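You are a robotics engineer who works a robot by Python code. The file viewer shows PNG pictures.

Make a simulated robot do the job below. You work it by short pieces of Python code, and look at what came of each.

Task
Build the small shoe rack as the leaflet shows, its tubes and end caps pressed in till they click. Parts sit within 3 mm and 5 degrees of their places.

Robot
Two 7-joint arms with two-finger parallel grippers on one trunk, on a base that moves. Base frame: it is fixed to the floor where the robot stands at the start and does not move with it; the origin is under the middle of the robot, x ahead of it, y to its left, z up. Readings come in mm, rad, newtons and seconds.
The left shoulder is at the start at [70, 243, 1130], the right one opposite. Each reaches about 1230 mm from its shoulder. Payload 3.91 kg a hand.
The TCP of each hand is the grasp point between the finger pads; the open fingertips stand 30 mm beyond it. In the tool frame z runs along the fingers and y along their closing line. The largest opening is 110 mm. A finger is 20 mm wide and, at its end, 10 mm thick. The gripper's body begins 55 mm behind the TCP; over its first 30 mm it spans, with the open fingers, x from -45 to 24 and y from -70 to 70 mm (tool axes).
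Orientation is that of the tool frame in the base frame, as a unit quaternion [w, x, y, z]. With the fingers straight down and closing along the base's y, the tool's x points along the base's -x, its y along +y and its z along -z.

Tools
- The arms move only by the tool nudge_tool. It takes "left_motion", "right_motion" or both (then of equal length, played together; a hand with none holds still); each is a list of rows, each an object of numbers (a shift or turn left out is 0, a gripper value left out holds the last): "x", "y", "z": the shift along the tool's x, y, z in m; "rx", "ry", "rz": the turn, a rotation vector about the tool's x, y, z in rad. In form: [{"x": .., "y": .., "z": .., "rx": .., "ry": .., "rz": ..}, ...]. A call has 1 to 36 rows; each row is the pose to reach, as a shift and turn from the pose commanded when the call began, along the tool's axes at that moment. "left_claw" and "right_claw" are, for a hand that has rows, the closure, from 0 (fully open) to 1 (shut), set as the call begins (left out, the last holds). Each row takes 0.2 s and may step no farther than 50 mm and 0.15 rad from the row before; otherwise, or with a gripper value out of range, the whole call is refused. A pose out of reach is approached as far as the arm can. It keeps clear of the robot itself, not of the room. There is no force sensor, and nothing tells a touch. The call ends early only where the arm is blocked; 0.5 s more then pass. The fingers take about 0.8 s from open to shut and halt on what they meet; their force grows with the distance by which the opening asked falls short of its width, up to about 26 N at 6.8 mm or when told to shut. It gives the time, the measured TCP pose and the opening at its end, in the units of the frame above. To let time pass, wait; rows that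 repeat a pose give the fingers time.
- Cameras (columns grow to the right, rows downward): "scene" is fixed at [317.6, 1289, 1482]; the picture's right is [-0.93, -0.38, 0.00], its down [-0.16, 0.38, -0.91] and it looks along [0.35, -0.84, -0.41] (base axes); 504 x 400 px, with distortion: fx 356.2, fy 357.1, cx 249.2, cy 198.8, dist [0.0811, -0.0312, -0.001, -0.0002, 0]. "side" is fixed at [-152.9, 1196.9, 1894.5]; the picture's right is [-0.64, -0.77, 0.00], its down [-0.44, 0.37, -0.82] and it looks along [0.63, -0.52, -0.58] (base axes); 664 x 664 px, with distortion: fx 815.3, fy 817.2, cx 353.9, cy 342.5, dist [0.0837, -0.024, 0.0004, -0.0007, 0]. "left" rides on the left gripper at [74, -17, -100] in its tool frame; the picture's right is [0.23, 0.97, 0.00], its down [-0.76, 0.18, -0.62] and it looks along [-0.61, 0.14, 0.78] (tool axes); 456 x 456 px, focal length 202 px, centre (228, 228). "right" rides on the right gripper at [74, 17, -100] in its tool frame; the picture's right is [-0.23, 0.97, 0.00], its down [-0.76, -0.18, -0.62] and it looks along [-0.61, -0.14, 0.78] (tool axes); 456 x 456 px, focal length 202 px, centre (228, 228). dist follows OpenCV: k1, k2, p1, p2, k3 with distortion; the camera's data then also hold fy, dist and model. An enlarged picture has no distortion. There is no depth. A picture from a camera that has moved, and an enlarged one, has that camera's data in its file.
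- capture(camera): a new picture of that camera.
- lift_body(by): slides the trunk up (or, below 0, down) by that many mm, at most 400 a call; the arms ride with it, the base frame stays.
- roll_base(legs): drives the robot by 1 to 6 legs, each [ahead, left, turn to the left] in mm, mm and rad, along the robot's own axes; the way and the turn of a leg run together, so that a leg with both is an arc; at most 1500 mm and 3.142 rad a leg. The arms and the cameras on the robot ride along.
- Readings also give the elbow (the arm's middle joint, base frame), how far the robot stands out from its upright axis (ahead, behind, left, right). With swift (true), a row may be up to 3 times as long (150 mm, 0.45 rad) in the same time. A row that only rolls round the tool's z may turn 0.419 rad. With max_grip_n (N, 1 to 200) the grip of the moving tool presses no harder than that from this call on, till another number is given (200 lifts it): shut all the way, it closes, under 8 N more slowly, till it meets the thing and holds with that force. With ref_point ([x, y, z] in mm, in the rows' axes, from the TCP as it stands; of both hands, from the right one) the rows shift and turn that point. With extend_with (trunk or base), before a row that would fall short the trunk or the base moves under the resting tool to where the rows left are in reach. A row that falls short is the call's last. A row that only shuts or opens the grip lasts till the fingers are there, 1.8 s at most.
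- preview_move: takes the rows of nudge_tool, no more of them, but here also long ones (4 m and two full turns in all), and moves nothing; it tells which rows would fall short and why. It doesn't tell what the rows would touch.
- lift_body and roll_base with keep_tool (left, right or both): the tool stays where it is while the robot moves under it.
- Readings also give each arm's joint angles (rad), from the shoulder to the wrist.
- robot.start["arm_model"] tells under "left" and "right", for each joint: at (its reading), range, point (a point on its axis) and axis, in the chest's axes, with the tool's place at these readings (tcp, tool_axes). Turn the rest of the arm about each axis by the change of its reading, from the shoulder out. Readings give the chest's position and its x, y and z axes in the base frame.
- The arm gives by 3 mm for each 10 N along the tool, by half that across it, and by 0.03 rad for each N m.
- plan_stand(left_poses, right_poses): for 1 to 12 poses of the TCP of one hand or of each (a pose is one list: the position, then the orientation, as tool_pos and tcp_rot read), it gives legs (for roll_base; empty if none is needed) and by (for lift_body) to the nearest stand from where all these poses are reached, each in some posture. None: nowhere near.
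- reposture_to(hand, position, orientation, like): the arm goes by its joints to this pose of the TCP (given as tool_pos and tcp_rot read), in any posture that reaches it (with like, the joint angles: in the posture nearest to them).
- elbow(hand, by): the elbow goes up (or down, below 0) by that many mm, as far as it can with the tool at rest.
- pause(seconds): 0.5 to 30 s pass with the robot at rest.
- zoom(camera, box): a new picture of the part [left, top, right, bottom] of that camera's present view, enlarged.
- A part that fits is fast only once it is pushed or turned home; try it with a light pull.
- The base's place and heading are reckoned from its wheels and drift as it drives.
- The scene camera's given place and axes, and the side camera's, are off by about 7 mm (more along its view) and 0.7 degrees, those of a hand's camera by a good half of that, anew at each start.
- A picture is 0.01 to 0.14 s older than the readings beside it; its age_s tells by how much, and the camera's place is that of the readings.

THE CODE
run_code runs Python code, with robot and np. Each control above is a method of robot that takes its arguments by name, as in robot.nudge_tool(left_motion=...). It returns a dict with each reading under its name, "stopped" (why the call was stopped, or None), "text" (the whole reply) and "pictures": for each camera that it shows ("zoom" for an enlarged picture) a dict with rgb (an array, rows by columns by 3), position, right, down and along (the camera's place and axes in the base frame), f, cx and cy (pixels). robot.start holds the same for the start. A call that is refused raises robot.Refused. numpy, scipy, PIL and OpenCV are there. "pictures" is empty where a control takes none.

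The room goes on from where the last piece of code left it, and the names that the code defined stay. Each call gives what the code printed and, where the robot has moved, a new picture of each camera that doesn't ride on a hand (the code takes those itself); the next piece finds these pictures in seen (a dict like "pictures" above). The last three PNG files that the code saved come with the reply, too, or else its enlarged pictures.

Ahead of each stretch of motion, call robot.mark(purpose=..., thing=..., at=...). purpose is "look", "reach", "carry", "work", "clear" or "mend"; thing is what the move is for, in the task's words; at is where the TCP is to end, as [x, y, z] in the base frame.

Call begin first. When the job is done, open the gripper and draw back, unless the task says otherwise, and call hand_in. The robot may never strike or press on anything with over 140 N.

Request:
begin()

```text
The code runs in /workdir/runs/start0.
time: 0.0
left_tool_pos: [451.1, 586.3, 1149.7]
left_tcp_rot: [-0.001, 0.0, 1.0, -0.001]
left_opening: 109.9
left_joint angles: [0.585, 2.07, -0.405, 2.182, 2.035, -1.517, 0.36]
left_elbow: [-36.2, 722.9, 1352.5]
right_tool_pos: [634.8, 90.6, 1155.0]
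right_tcp_rot: [-0.001, 0.001, 1.0, -0.001]
right_opening: 110.2
right_joint angles: [1.55, 0.29, -1.114, 1.859, -1.461, 2.005, -1.553]
right_elbow: [598.6, -366.6, 1136.6]
trunk travel left (down, up): [-575.0, 365.0]
robot x, y, heading: [-3.5, -1.0, -0.0]
stands out: [704.0, 270.0, 824.0, 445.0]
chest position: [7.7, 3.8, 1128.9]
chest axes: [[1.0, 0.0, -0.0068], [0.0, 1.0, -0.0041], [0.0068, 0.0041, 1.0]]
at 0 s; pictures: scene, side
```

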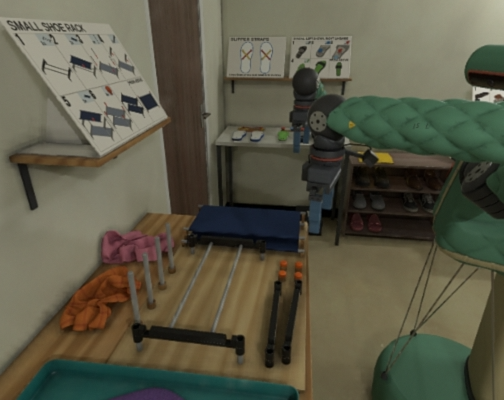

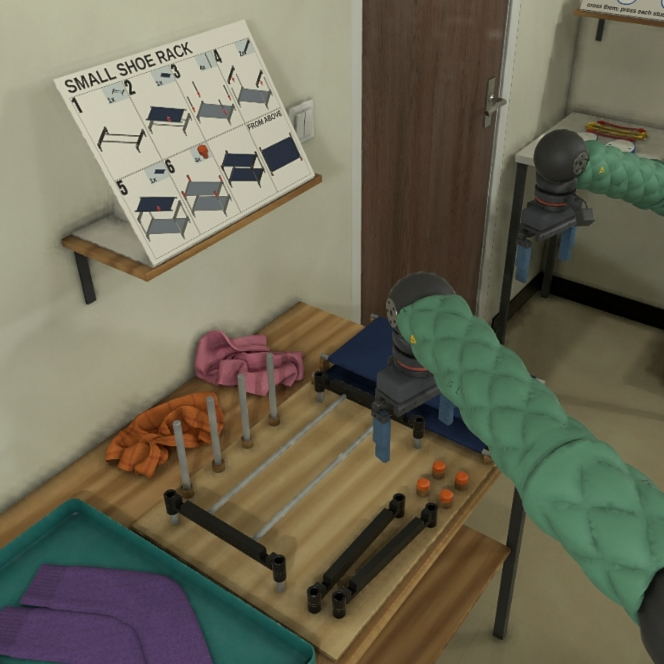

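```python
import numpy as np, cv2
from PIL import Image
print(robot.start.keys())
print(robot.start['arm_model'])
def save(p,name,s=1):
    im=Image.fromarray(p['rgb'])
    if s!=1: im=im.resize((int(im.width*s),int(im.height*s)),Image.LANCZOS)
    im.save(name)
z1=robot.zoom(camera='side',box=[40,10,330,300]);print(z1['text'])
p=z1['pictures']['zoom'];print({k:v for k,v in p.items() if k!='rgb'},p['rgb'].shape)
save(p,'a.png',1.5)
z2=robot.zoom(camera='scene',box=[0,0,180,180]);save(z2['pictures']['zoom'],'b.png',1.5)
z3=robot.zoom(camera='side',box=[130,290,530,664]);save(z3['pictures']['zoom'],'c.png',1.5)
```

```text
dict_keys(['stopped', 'text', 'time', 'left_tool_pos', 'left_tcp_rot', 'left_opening', 'left_joint angles', 'left_elbow', 'right_tool_pos', 'right_tcp_rot', 'right_opening', 'right_joint angles', 'right_elbow', 'trunk travel left (down, up)', 'robot x, y, heading', 'stands out', 'chest position', 'chest axes', 'pictures', 'arm_model'])
{'left': {'at': [0.58469, 2.06944, -0.40492, 2.18253, 2.03575, -1.51652, 0.35884], 'range': [[-1.15192, 2.96706], [-0.40143, 2.56563], [-2.56563, 2.56563], [0.03491, 2.51327], [-2.86234, 2.86234], [-2.00713, 2.00713], [-3.00197, 3.00197]], 'point': [[62.3, 151.3, 1.8], [62.3, 237.9, 2.1], [19.0, 380.1, 67.1], [-46.4, 718.9, 227.1], [115.3, 693.7, 236.9], [432.9, 574.9, 221.7], [433.6, 575.3, 166.7]], 'axis': [[0.0, -1.0, -0.0041], [0.8301, -0.0022, 0.5576], [0.2667, -0.8766, -0.4005], [0.123, 0.4432, -0.888], [-0.9357, 0.3498, 0.045], [-0.3506, -0.9365, -0.0109], [-0.0125, -0.007, 0.9999]], 'slides': [False, False, False, False, False, False, False], 'tcp': [435.3, 576.3, 31.7], 'tool_axes': [[-0.9999, -0.0004, -0.0125], [-0.0005, 1.0, 0.007], [0.0125, 0.007, -0.9999]]}, 'right': {'at': [1.55003, 0.29007, -1.11335, 1.85912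, -1.46119, 2.00573, -1.55404], 'range': [[-1.15192, 2.96706], [-0.40143, 2.56563], [-2.56563, 2.56563], [0.03491, 2.51327], [-2.86234, 2.86234], [-2.00713, 2.00713], [-3.00197, 3.00197]], 'point': [[62.3, -160.5, 0.5], [62.3, -247.1, 0.2], [217.8, -293.5, -2.2], [590.2, -369.9, 8.7], [623.8, -226.6, 81.1], [616.8, 80.2, 226.2], [617.5, 80.6, 171.2]], 'axis': [[0.0, -1.0, -0.0041], [-0.0139, 0.0041, -0.9999], [0.9581, -0.2859, -0.0145], [-0.1138, -0.4269, 0.8971], [-0.0206, 0.9038, 0.4275], [-0.9998, -0.0167, -0.0128], [0.0127, 0.007, -0.9999]], 'slides': [False, False, False, False, False, False, False], 'tcp': [619.2, 81.5, 36.3], 'tool_axes': [[-0.9999, 0.0, -0.0127], [-0.0001, 1.0, 0.007], [0.0127, 0.007, -0.9999]]}}
2.32 times; it has an f, cx and cy of its own
{'position': array([-152.9, 1196.9, 1894.5]), 'right': array([-0.6393, -0.7689,  0.    ]), 'down': array([-0.4439,  0.3691, -0.8166]), 'along': array([ 0.6279, -0.522 , -0.5773]), 'f': 1889.8, 'cx': 718.4, 'cy': 760.2, 'age_s': 0.096} (664, 664, 3)
at 0 s; pictures: a.png, b.png, c.png
```

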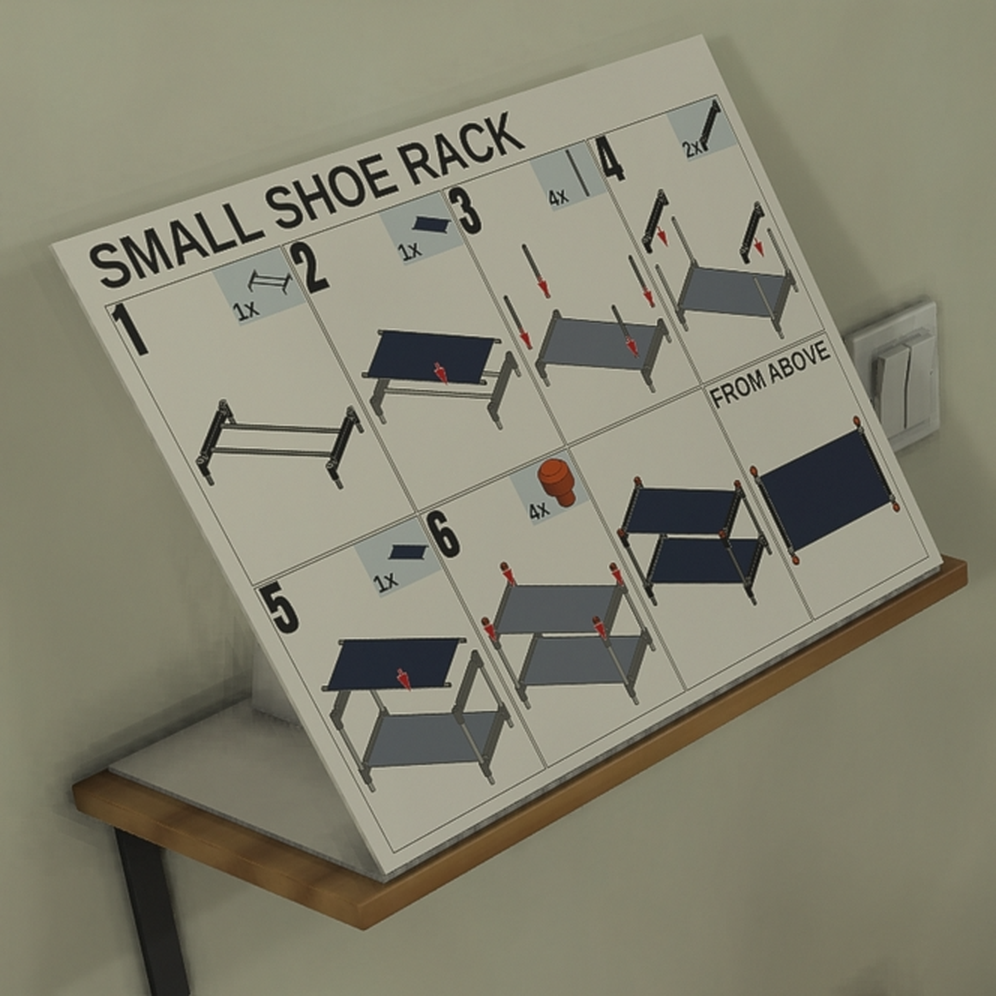

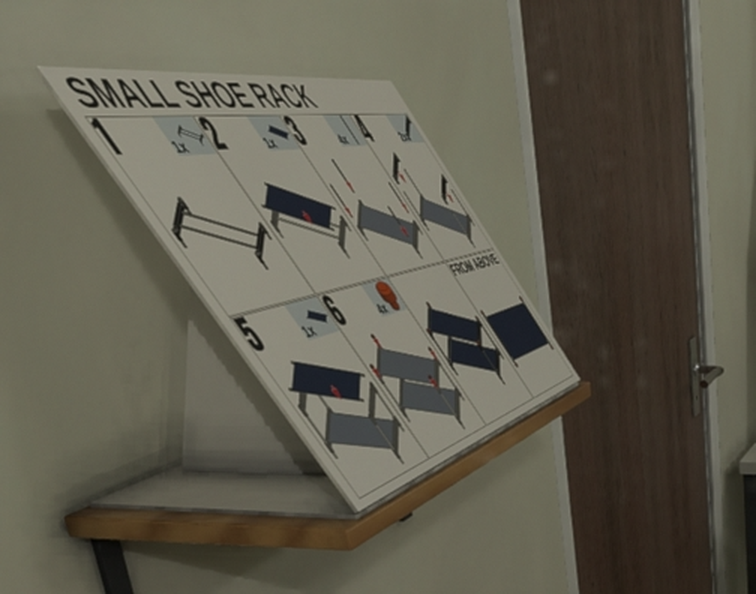

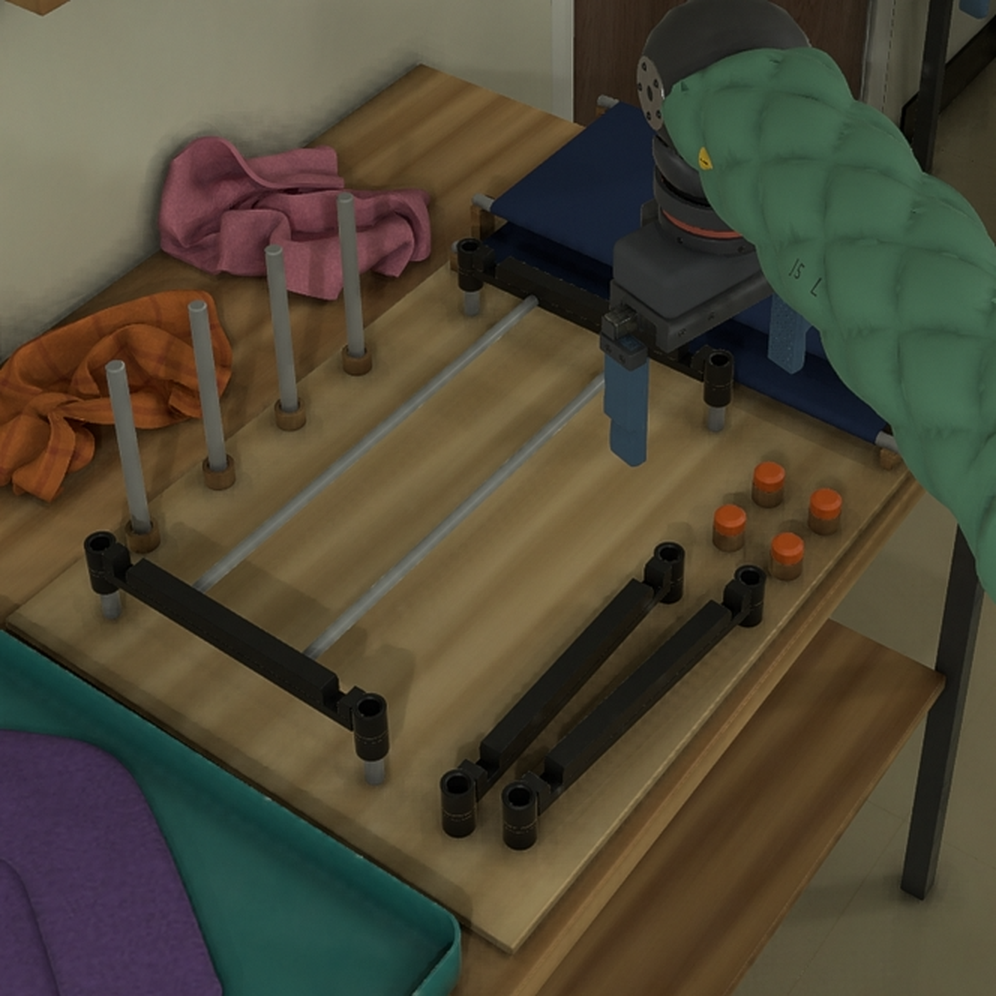

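```python
def Z(cam,box,name,s=1.5):
    z=robot.zoom(camera=cam,box=box)['pictures']['zoom']; save(z,name,s); return z
a=Z('side',[80,70,200,190],'a.png')
b=Z('side',[170,30,310,170],'b.png')
c=Z('side',[120,135,250,265],'c.png')
```

```text
at 0 s; pictures: a.png, b.png, c.png
```

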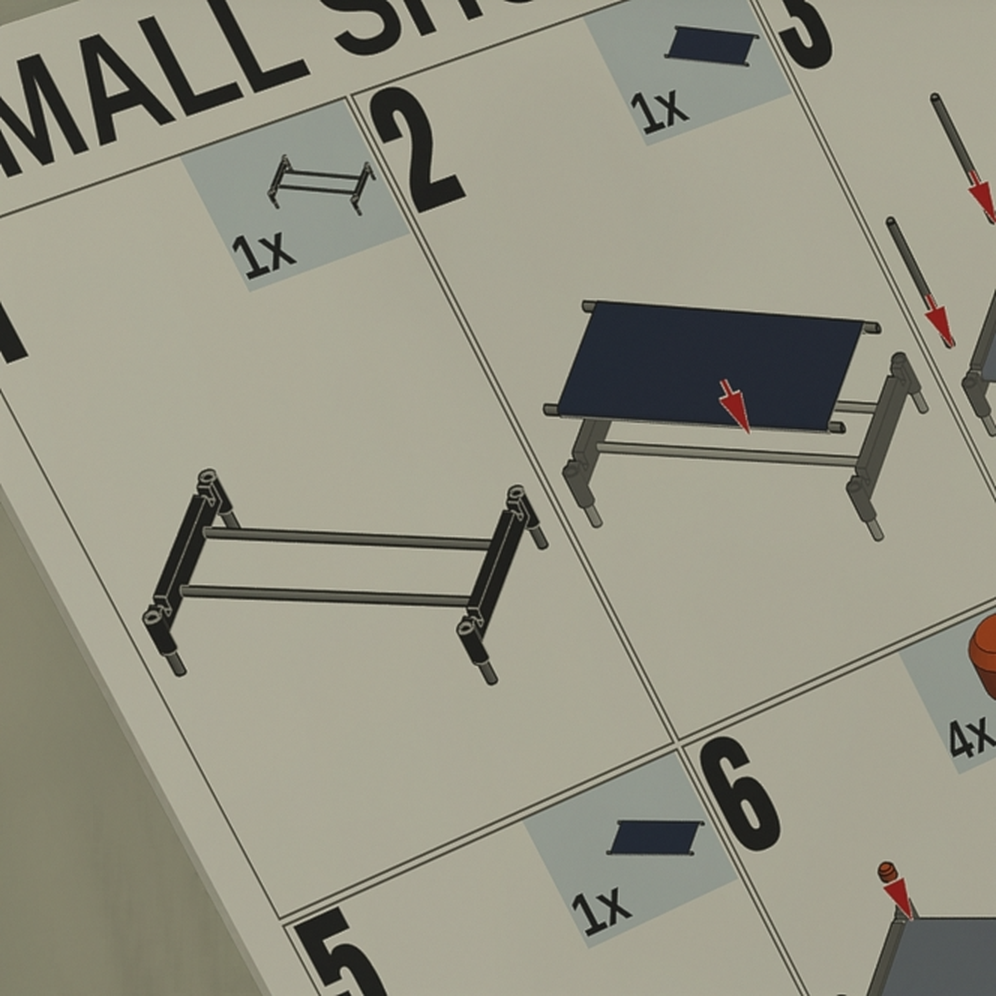

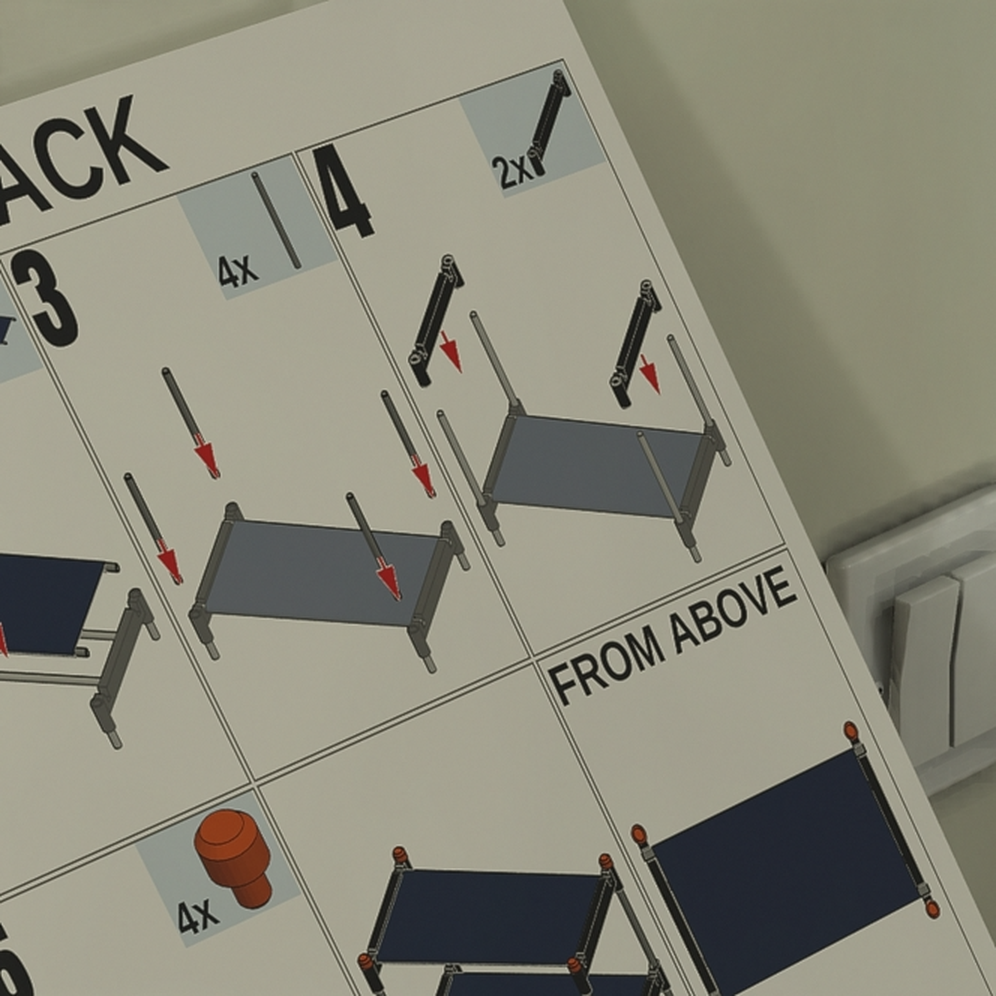

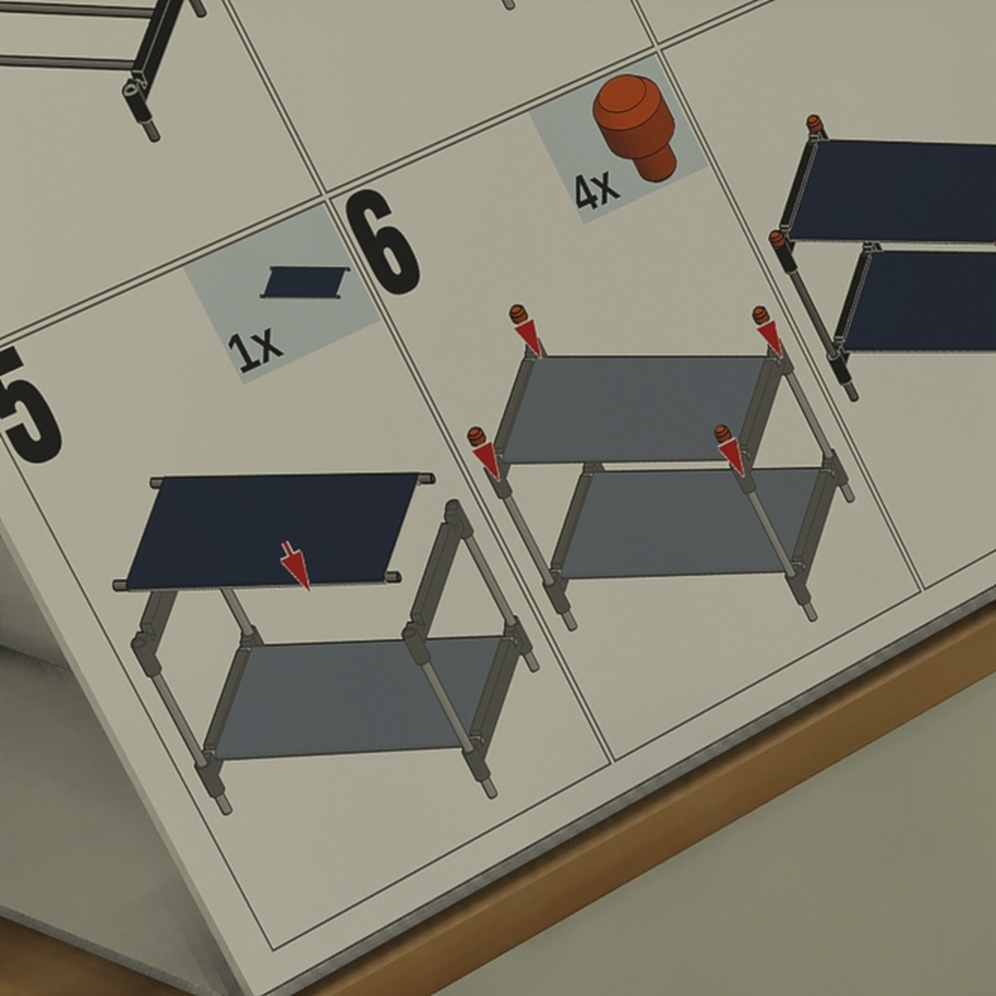

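```python
a=Z('scene',[110,190,320,400],'a.png',2)
b=Z('scene',[175,185,315,290],'b.png',2)
c=Z('side',[200,100,320,220],'c.png')
```

```text
at 0 s; pictures: a.png, b.png, c.png
```

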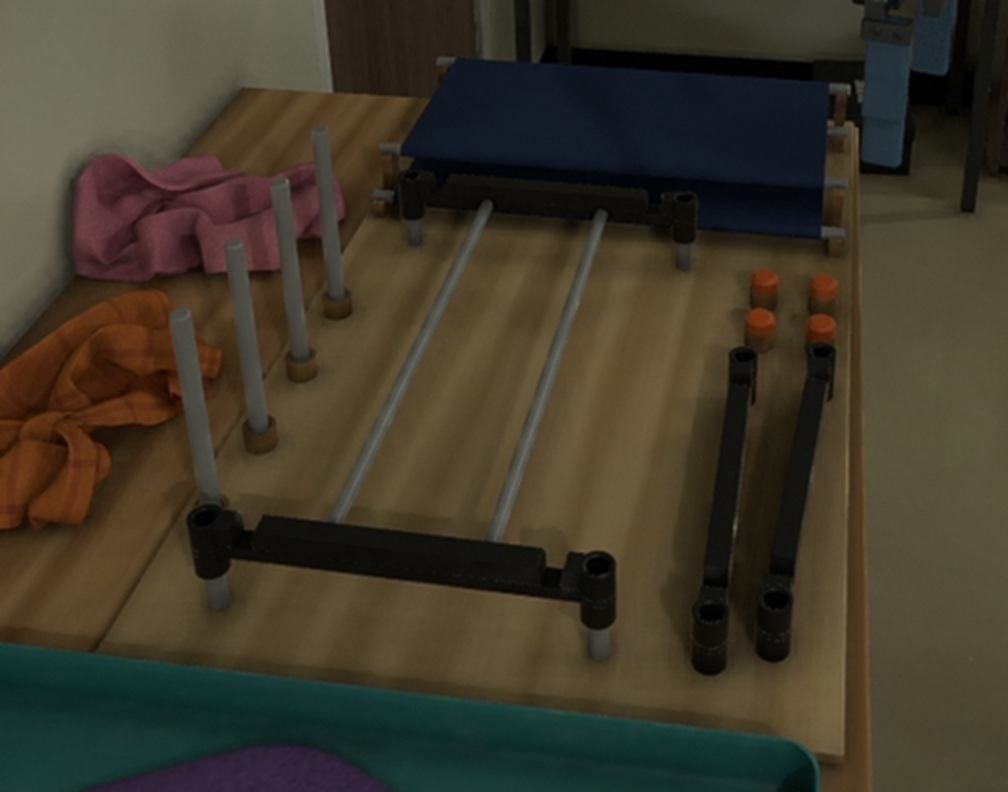

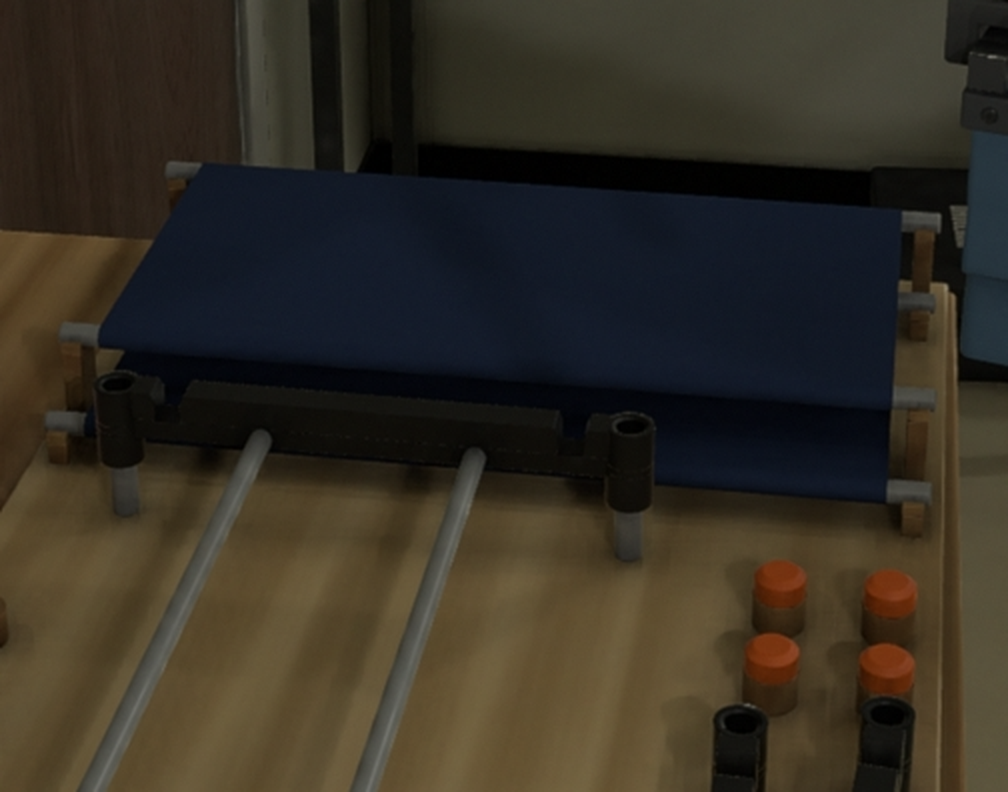

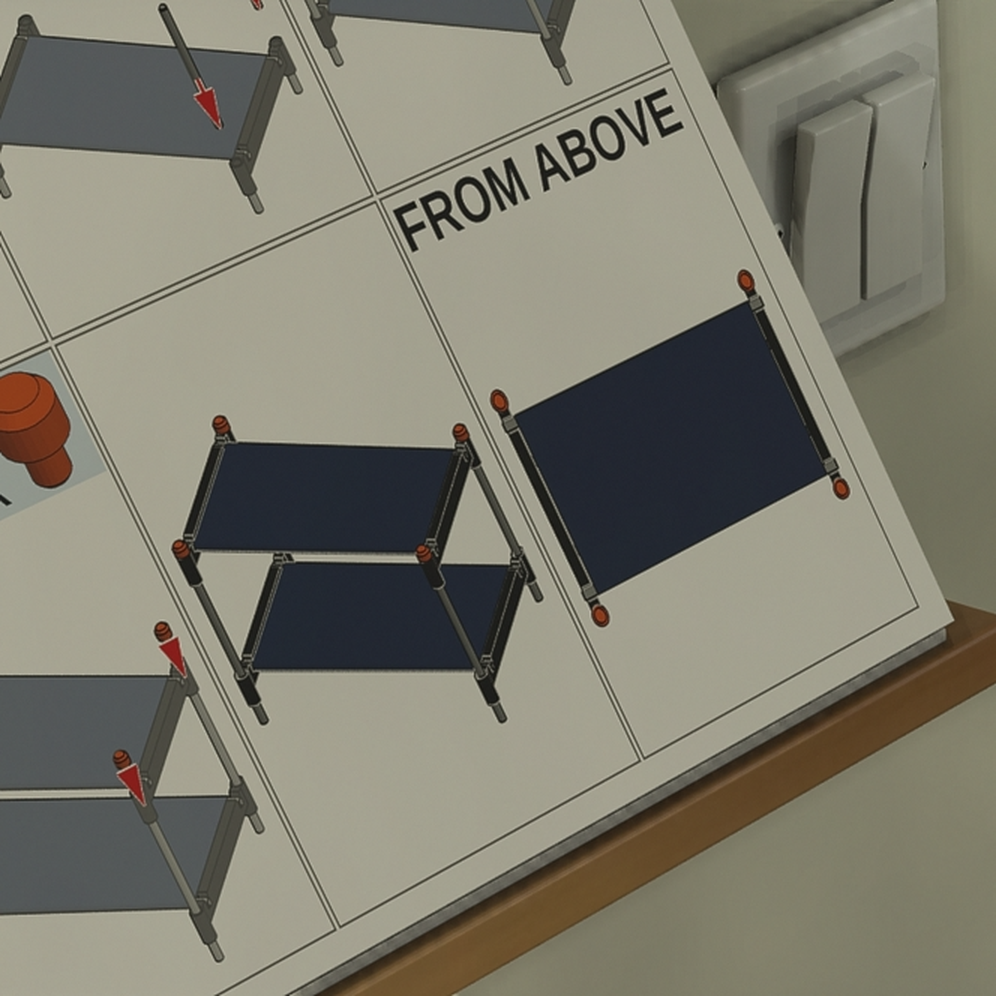

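```python
L0=robot.capture(camera='left'); R0=robot.capture(camera='right')
print(L0['text']);
for c,n in((L0['pictures']['left'],'a.png'),(R0['pictures']['right'],'b.png')):
    print({k:v for k,v in c.items() if k!='rgb'}); save(c,n,2)
print({k:v for k,v in robot.start['pictures']['scene'].items() if k!='rgb'})
print({k:v for k,v in robot.start['pictures']['side'].items() if k!='rgb'})
```

```text
taken
{'position': array([ 378.2,  569.2, 1251.2]), 'right': array([-0.2289,  0.9734, -0.0012]), 'down': array([0.7619, 0.18  , 0.6221]), 'along': array([ 0.6058,  0.1415, -0.7829]), 'f': 201.9, 'cx': 228.0, 'cy': 228.0, 'age_s': 0.079}
{'position': array([ 561.6,  108.4, 1255.7]), 'right': array([ 0.2263,  0.974 , -0.0012]), 'down': array([ 0.7625, -0.1764,  0.6224]), 'along': array([ 0.6061, -0.1418, -0.7826]), 'f': 201.9, 'cx': 228.0, 'cy': 228.0, 'age_s': 0.097}
{'position': array([ 317.6, 1289. , 1482. ]), 'right': array([-0.9256, -0.3784,  0.    ]), 'down': array([-0.1551,  0.3792, -0.9122]), 'along': array([ 0.3452, -0.8444, -0.4097]), 'f': 356.2, 'cx': 249.2, 'cy': 198.8, 'fy': 357.1, 'dist': array([ 0.0811, -0.0312, -0.001 , -0.0002,  0.    ]), 'model': 'radial', 'age_s': 0.091}
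{'position': array([-152.9, 1196.9, 1894.5]), 'right': array([-0.6393, -0.7689,  0.    ]), 'down': array([-0.4439,  0.3691, -0.8166]), 'along': array([ 0.6279, -0.522 , -0.5773]), 'f': 815.3, 'cx': 353.9, 'cy': 342.5, 'fy': 817.2, 'dist': array([ 0.0837, -0.024 ,  0.0004, -0.0007,  0.    ]), 'model': 'radial', 'age_s': 0.096}
at 0 s; pictures: a.png, b.png
```

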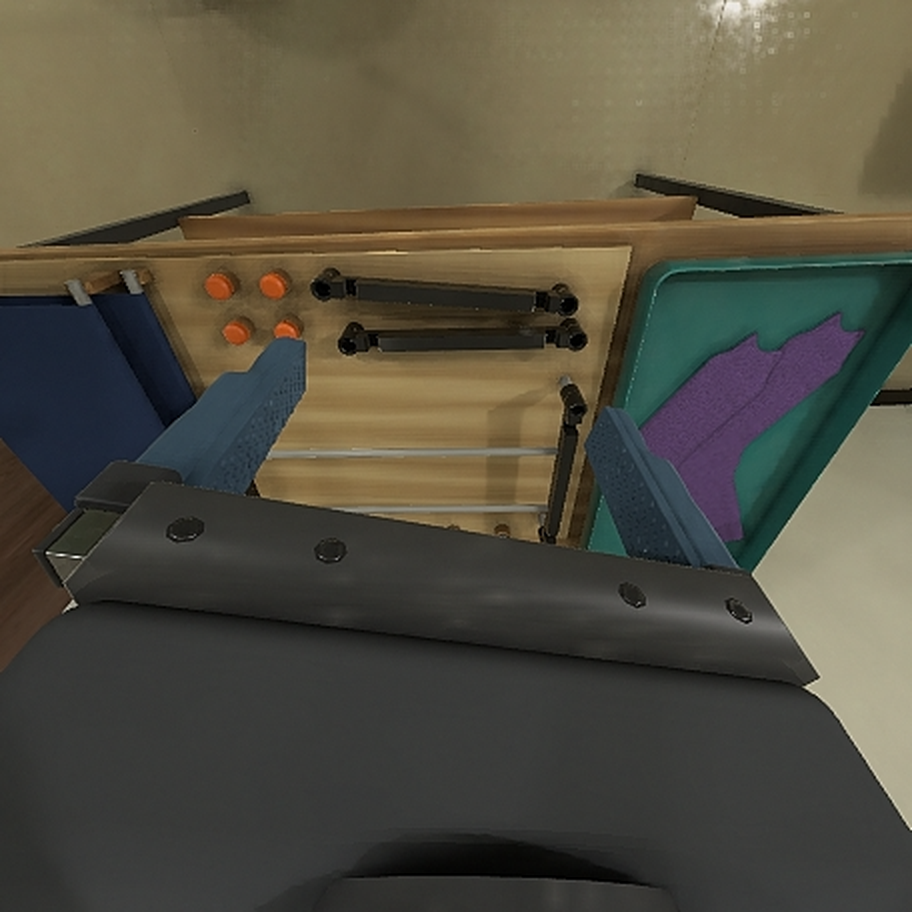

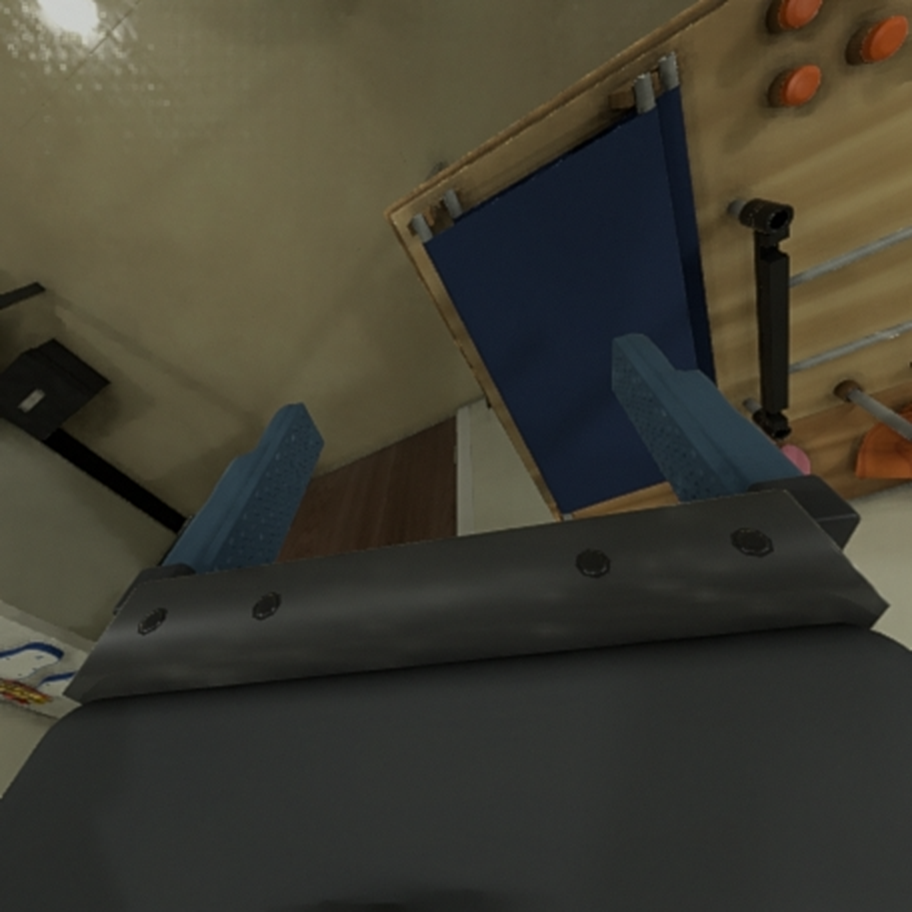

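```python
import pickle
P={}
def ZZ(key,cam,box,name=None,s=1.5):
    z=robot.zoom(camera=cam,box=box)['pictures']['zoom']; P[key]=z
    if name: save(z,name,s)
    print(key,z['rgb'].shape,z['f'],z['cx'],z['cy'])
    return z
ZZ('s1','side',[150,410,261,521],'a.png')
ZZ('s2','side',[250,530,361,641],'b.png')
ZZ('s3','side',[380,440,491,551],'c.png');
```

```text
s1 (664, 664, 3) 4911.6 1220.6 -403.4
s2 (664, 664, 3) 4907.9 621.4 -1114.5
s3 (664, 664, 3) 4889.3 -155.8 -578.9
at 0 s; pictures: a.png, b.png, c.png
```

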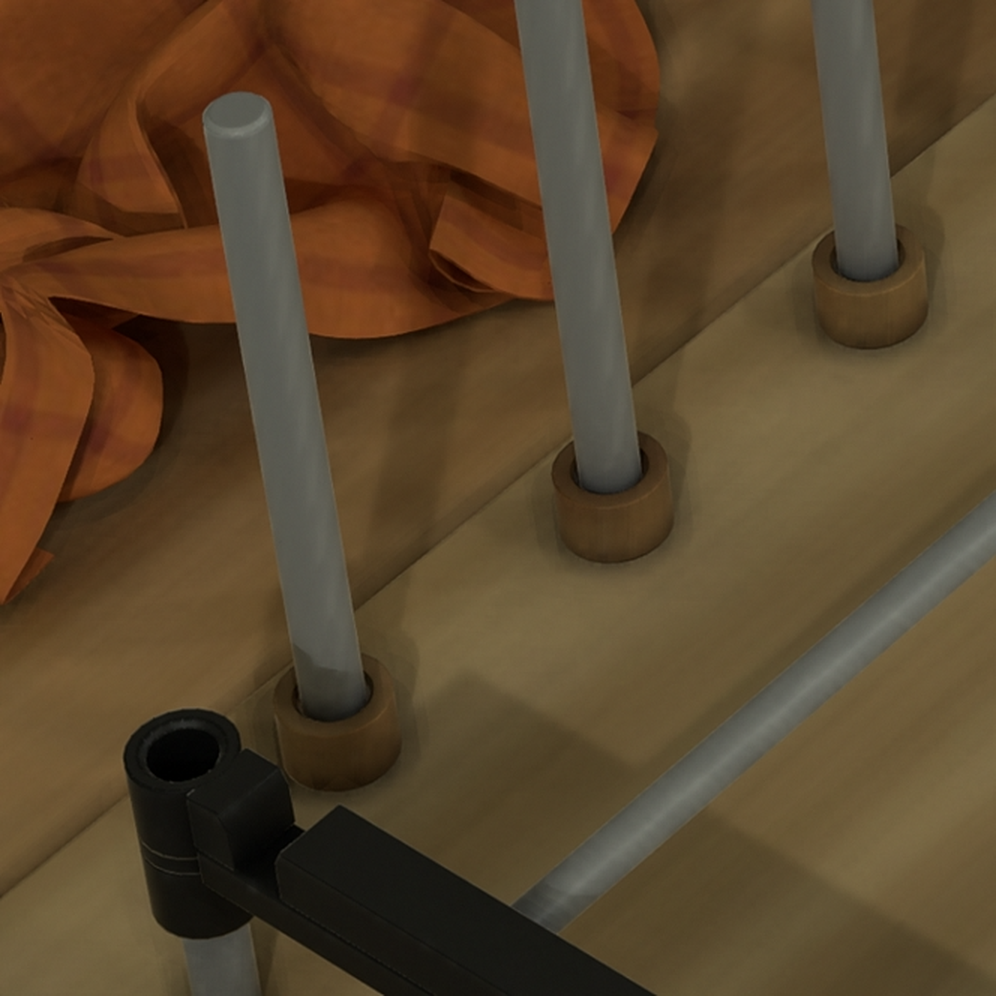

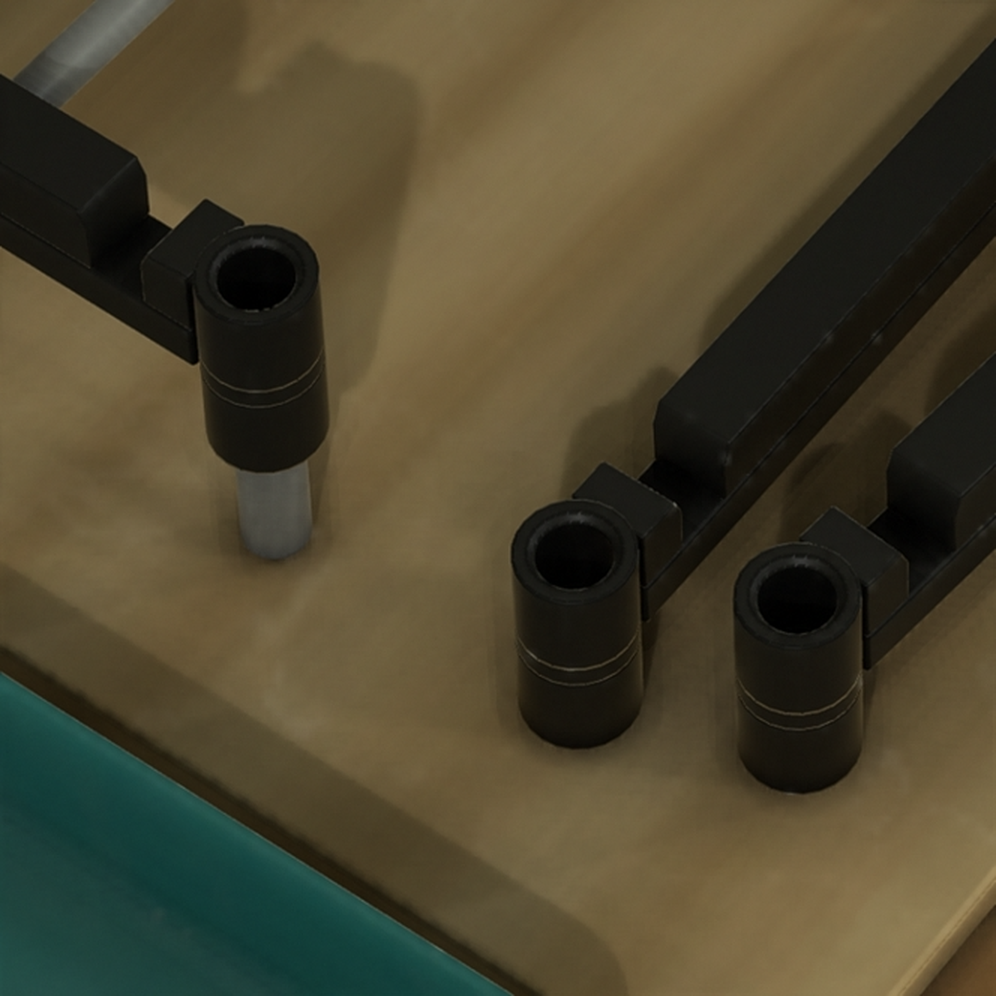

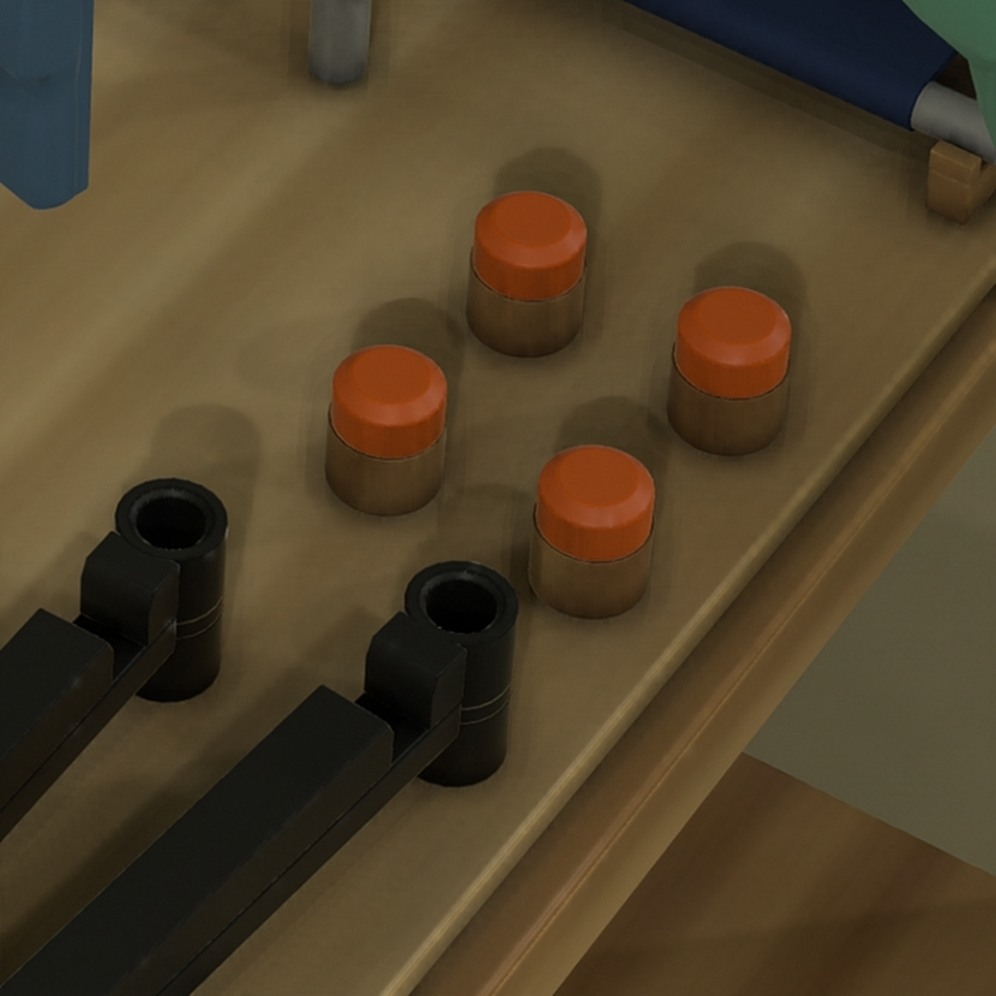

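```python
ZZ('s4','side',[230,335,341,446],'a.png')
ZZ('s5','side',[340,370,451,481],'b.png')
ZZ('s6','side',[170,360,281,471],'c.png');
```

```text
s4 (664, 664, 3) 4885.5 740.9 45.5
s5 (664, 664, 3) 4881.8 82.9 -162.8
s6 (664, 664, 3) 4904.1 1101.0 -104.7
at 0 s; pictures: a.png, b.png, c.png
```

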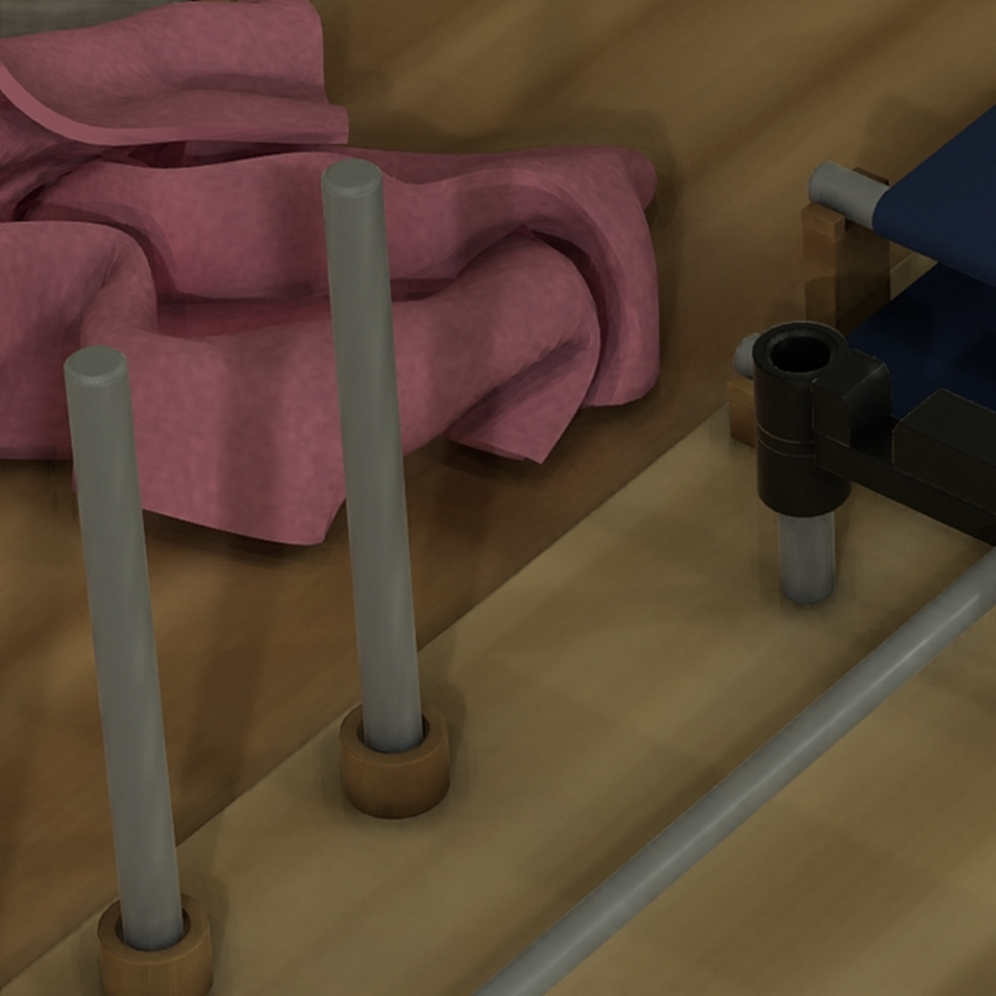

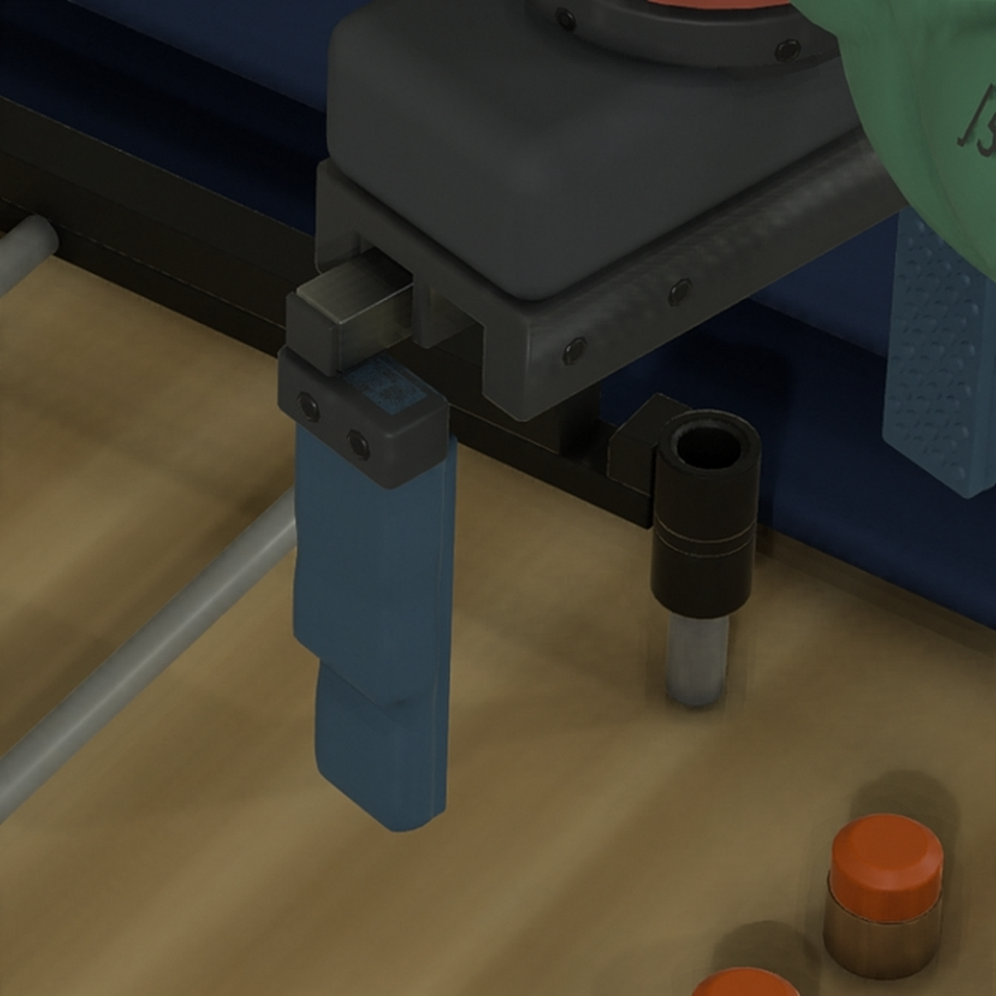

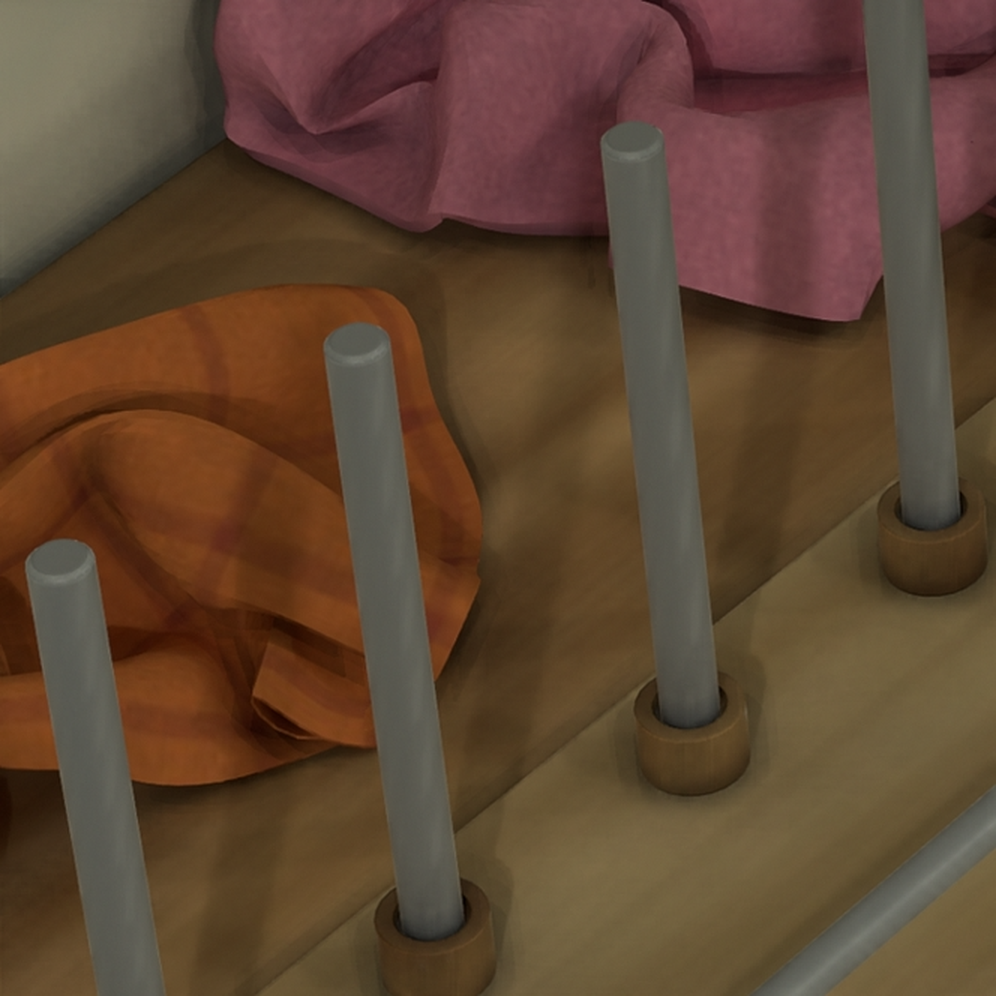

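```python
ZZ('c1','scene',[120,255,204,355],'a.png',2)
ZZ('c2','scene',[220,305,310,376],'b.png',2)
ZZ('c3','scene',[235,215,325,290],'c.png',2);
```

```text
c1 (396, 504, 3) 1435.3 599.0 -223.8
c2 (396, 504, 3) 2010.4 163.5 -589.9
c3 (396, 504, 3) 1892.6 88.9 -85.8
at 0 s; pictures: a.png, b.png, c.png
```

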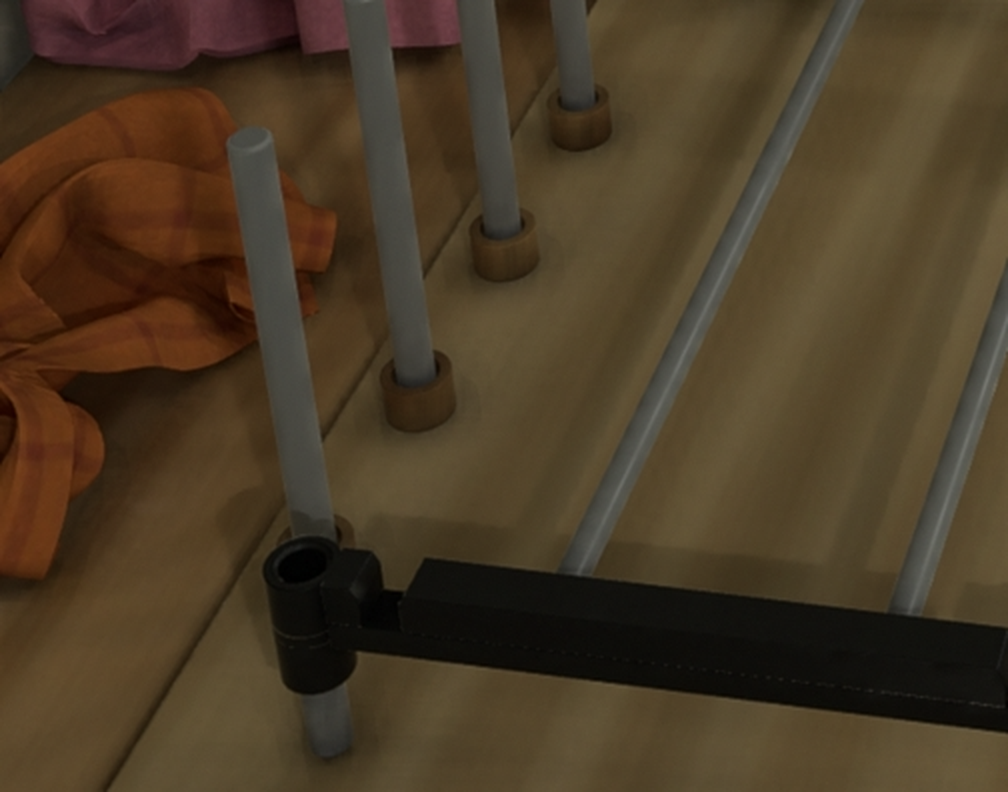

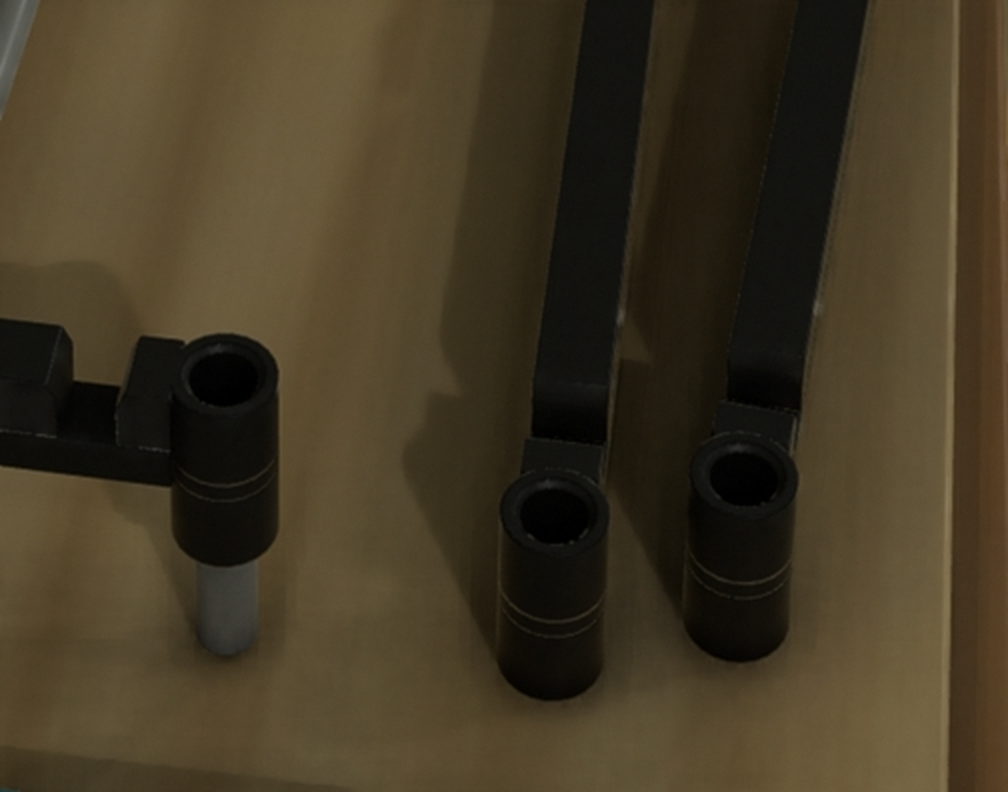

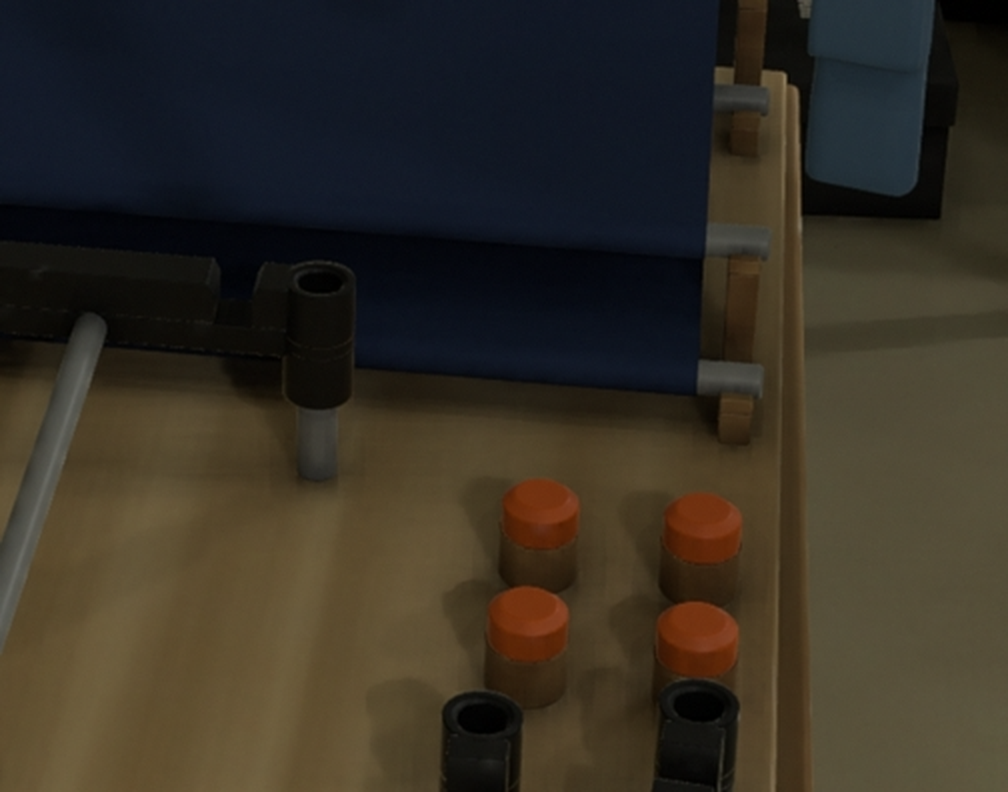

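```python
ZZ('c4','scene',[140,200,230,276],'a.png',2)
ZZ('l1','left',[95,120,195,220],'b.png',2)
ZZ('l2','left',[230,120,330,220],'c.png',2);
```

```text
c4 (396, 504, 3) 1864.6 585.8 -6.4
l1 (456, 456, 3) 920.6 606.5 492.5
l2 (456, 456, 3) 920.6 -9.1 492.5
at 0 s; pictures: a.png, b.png, c.png
```

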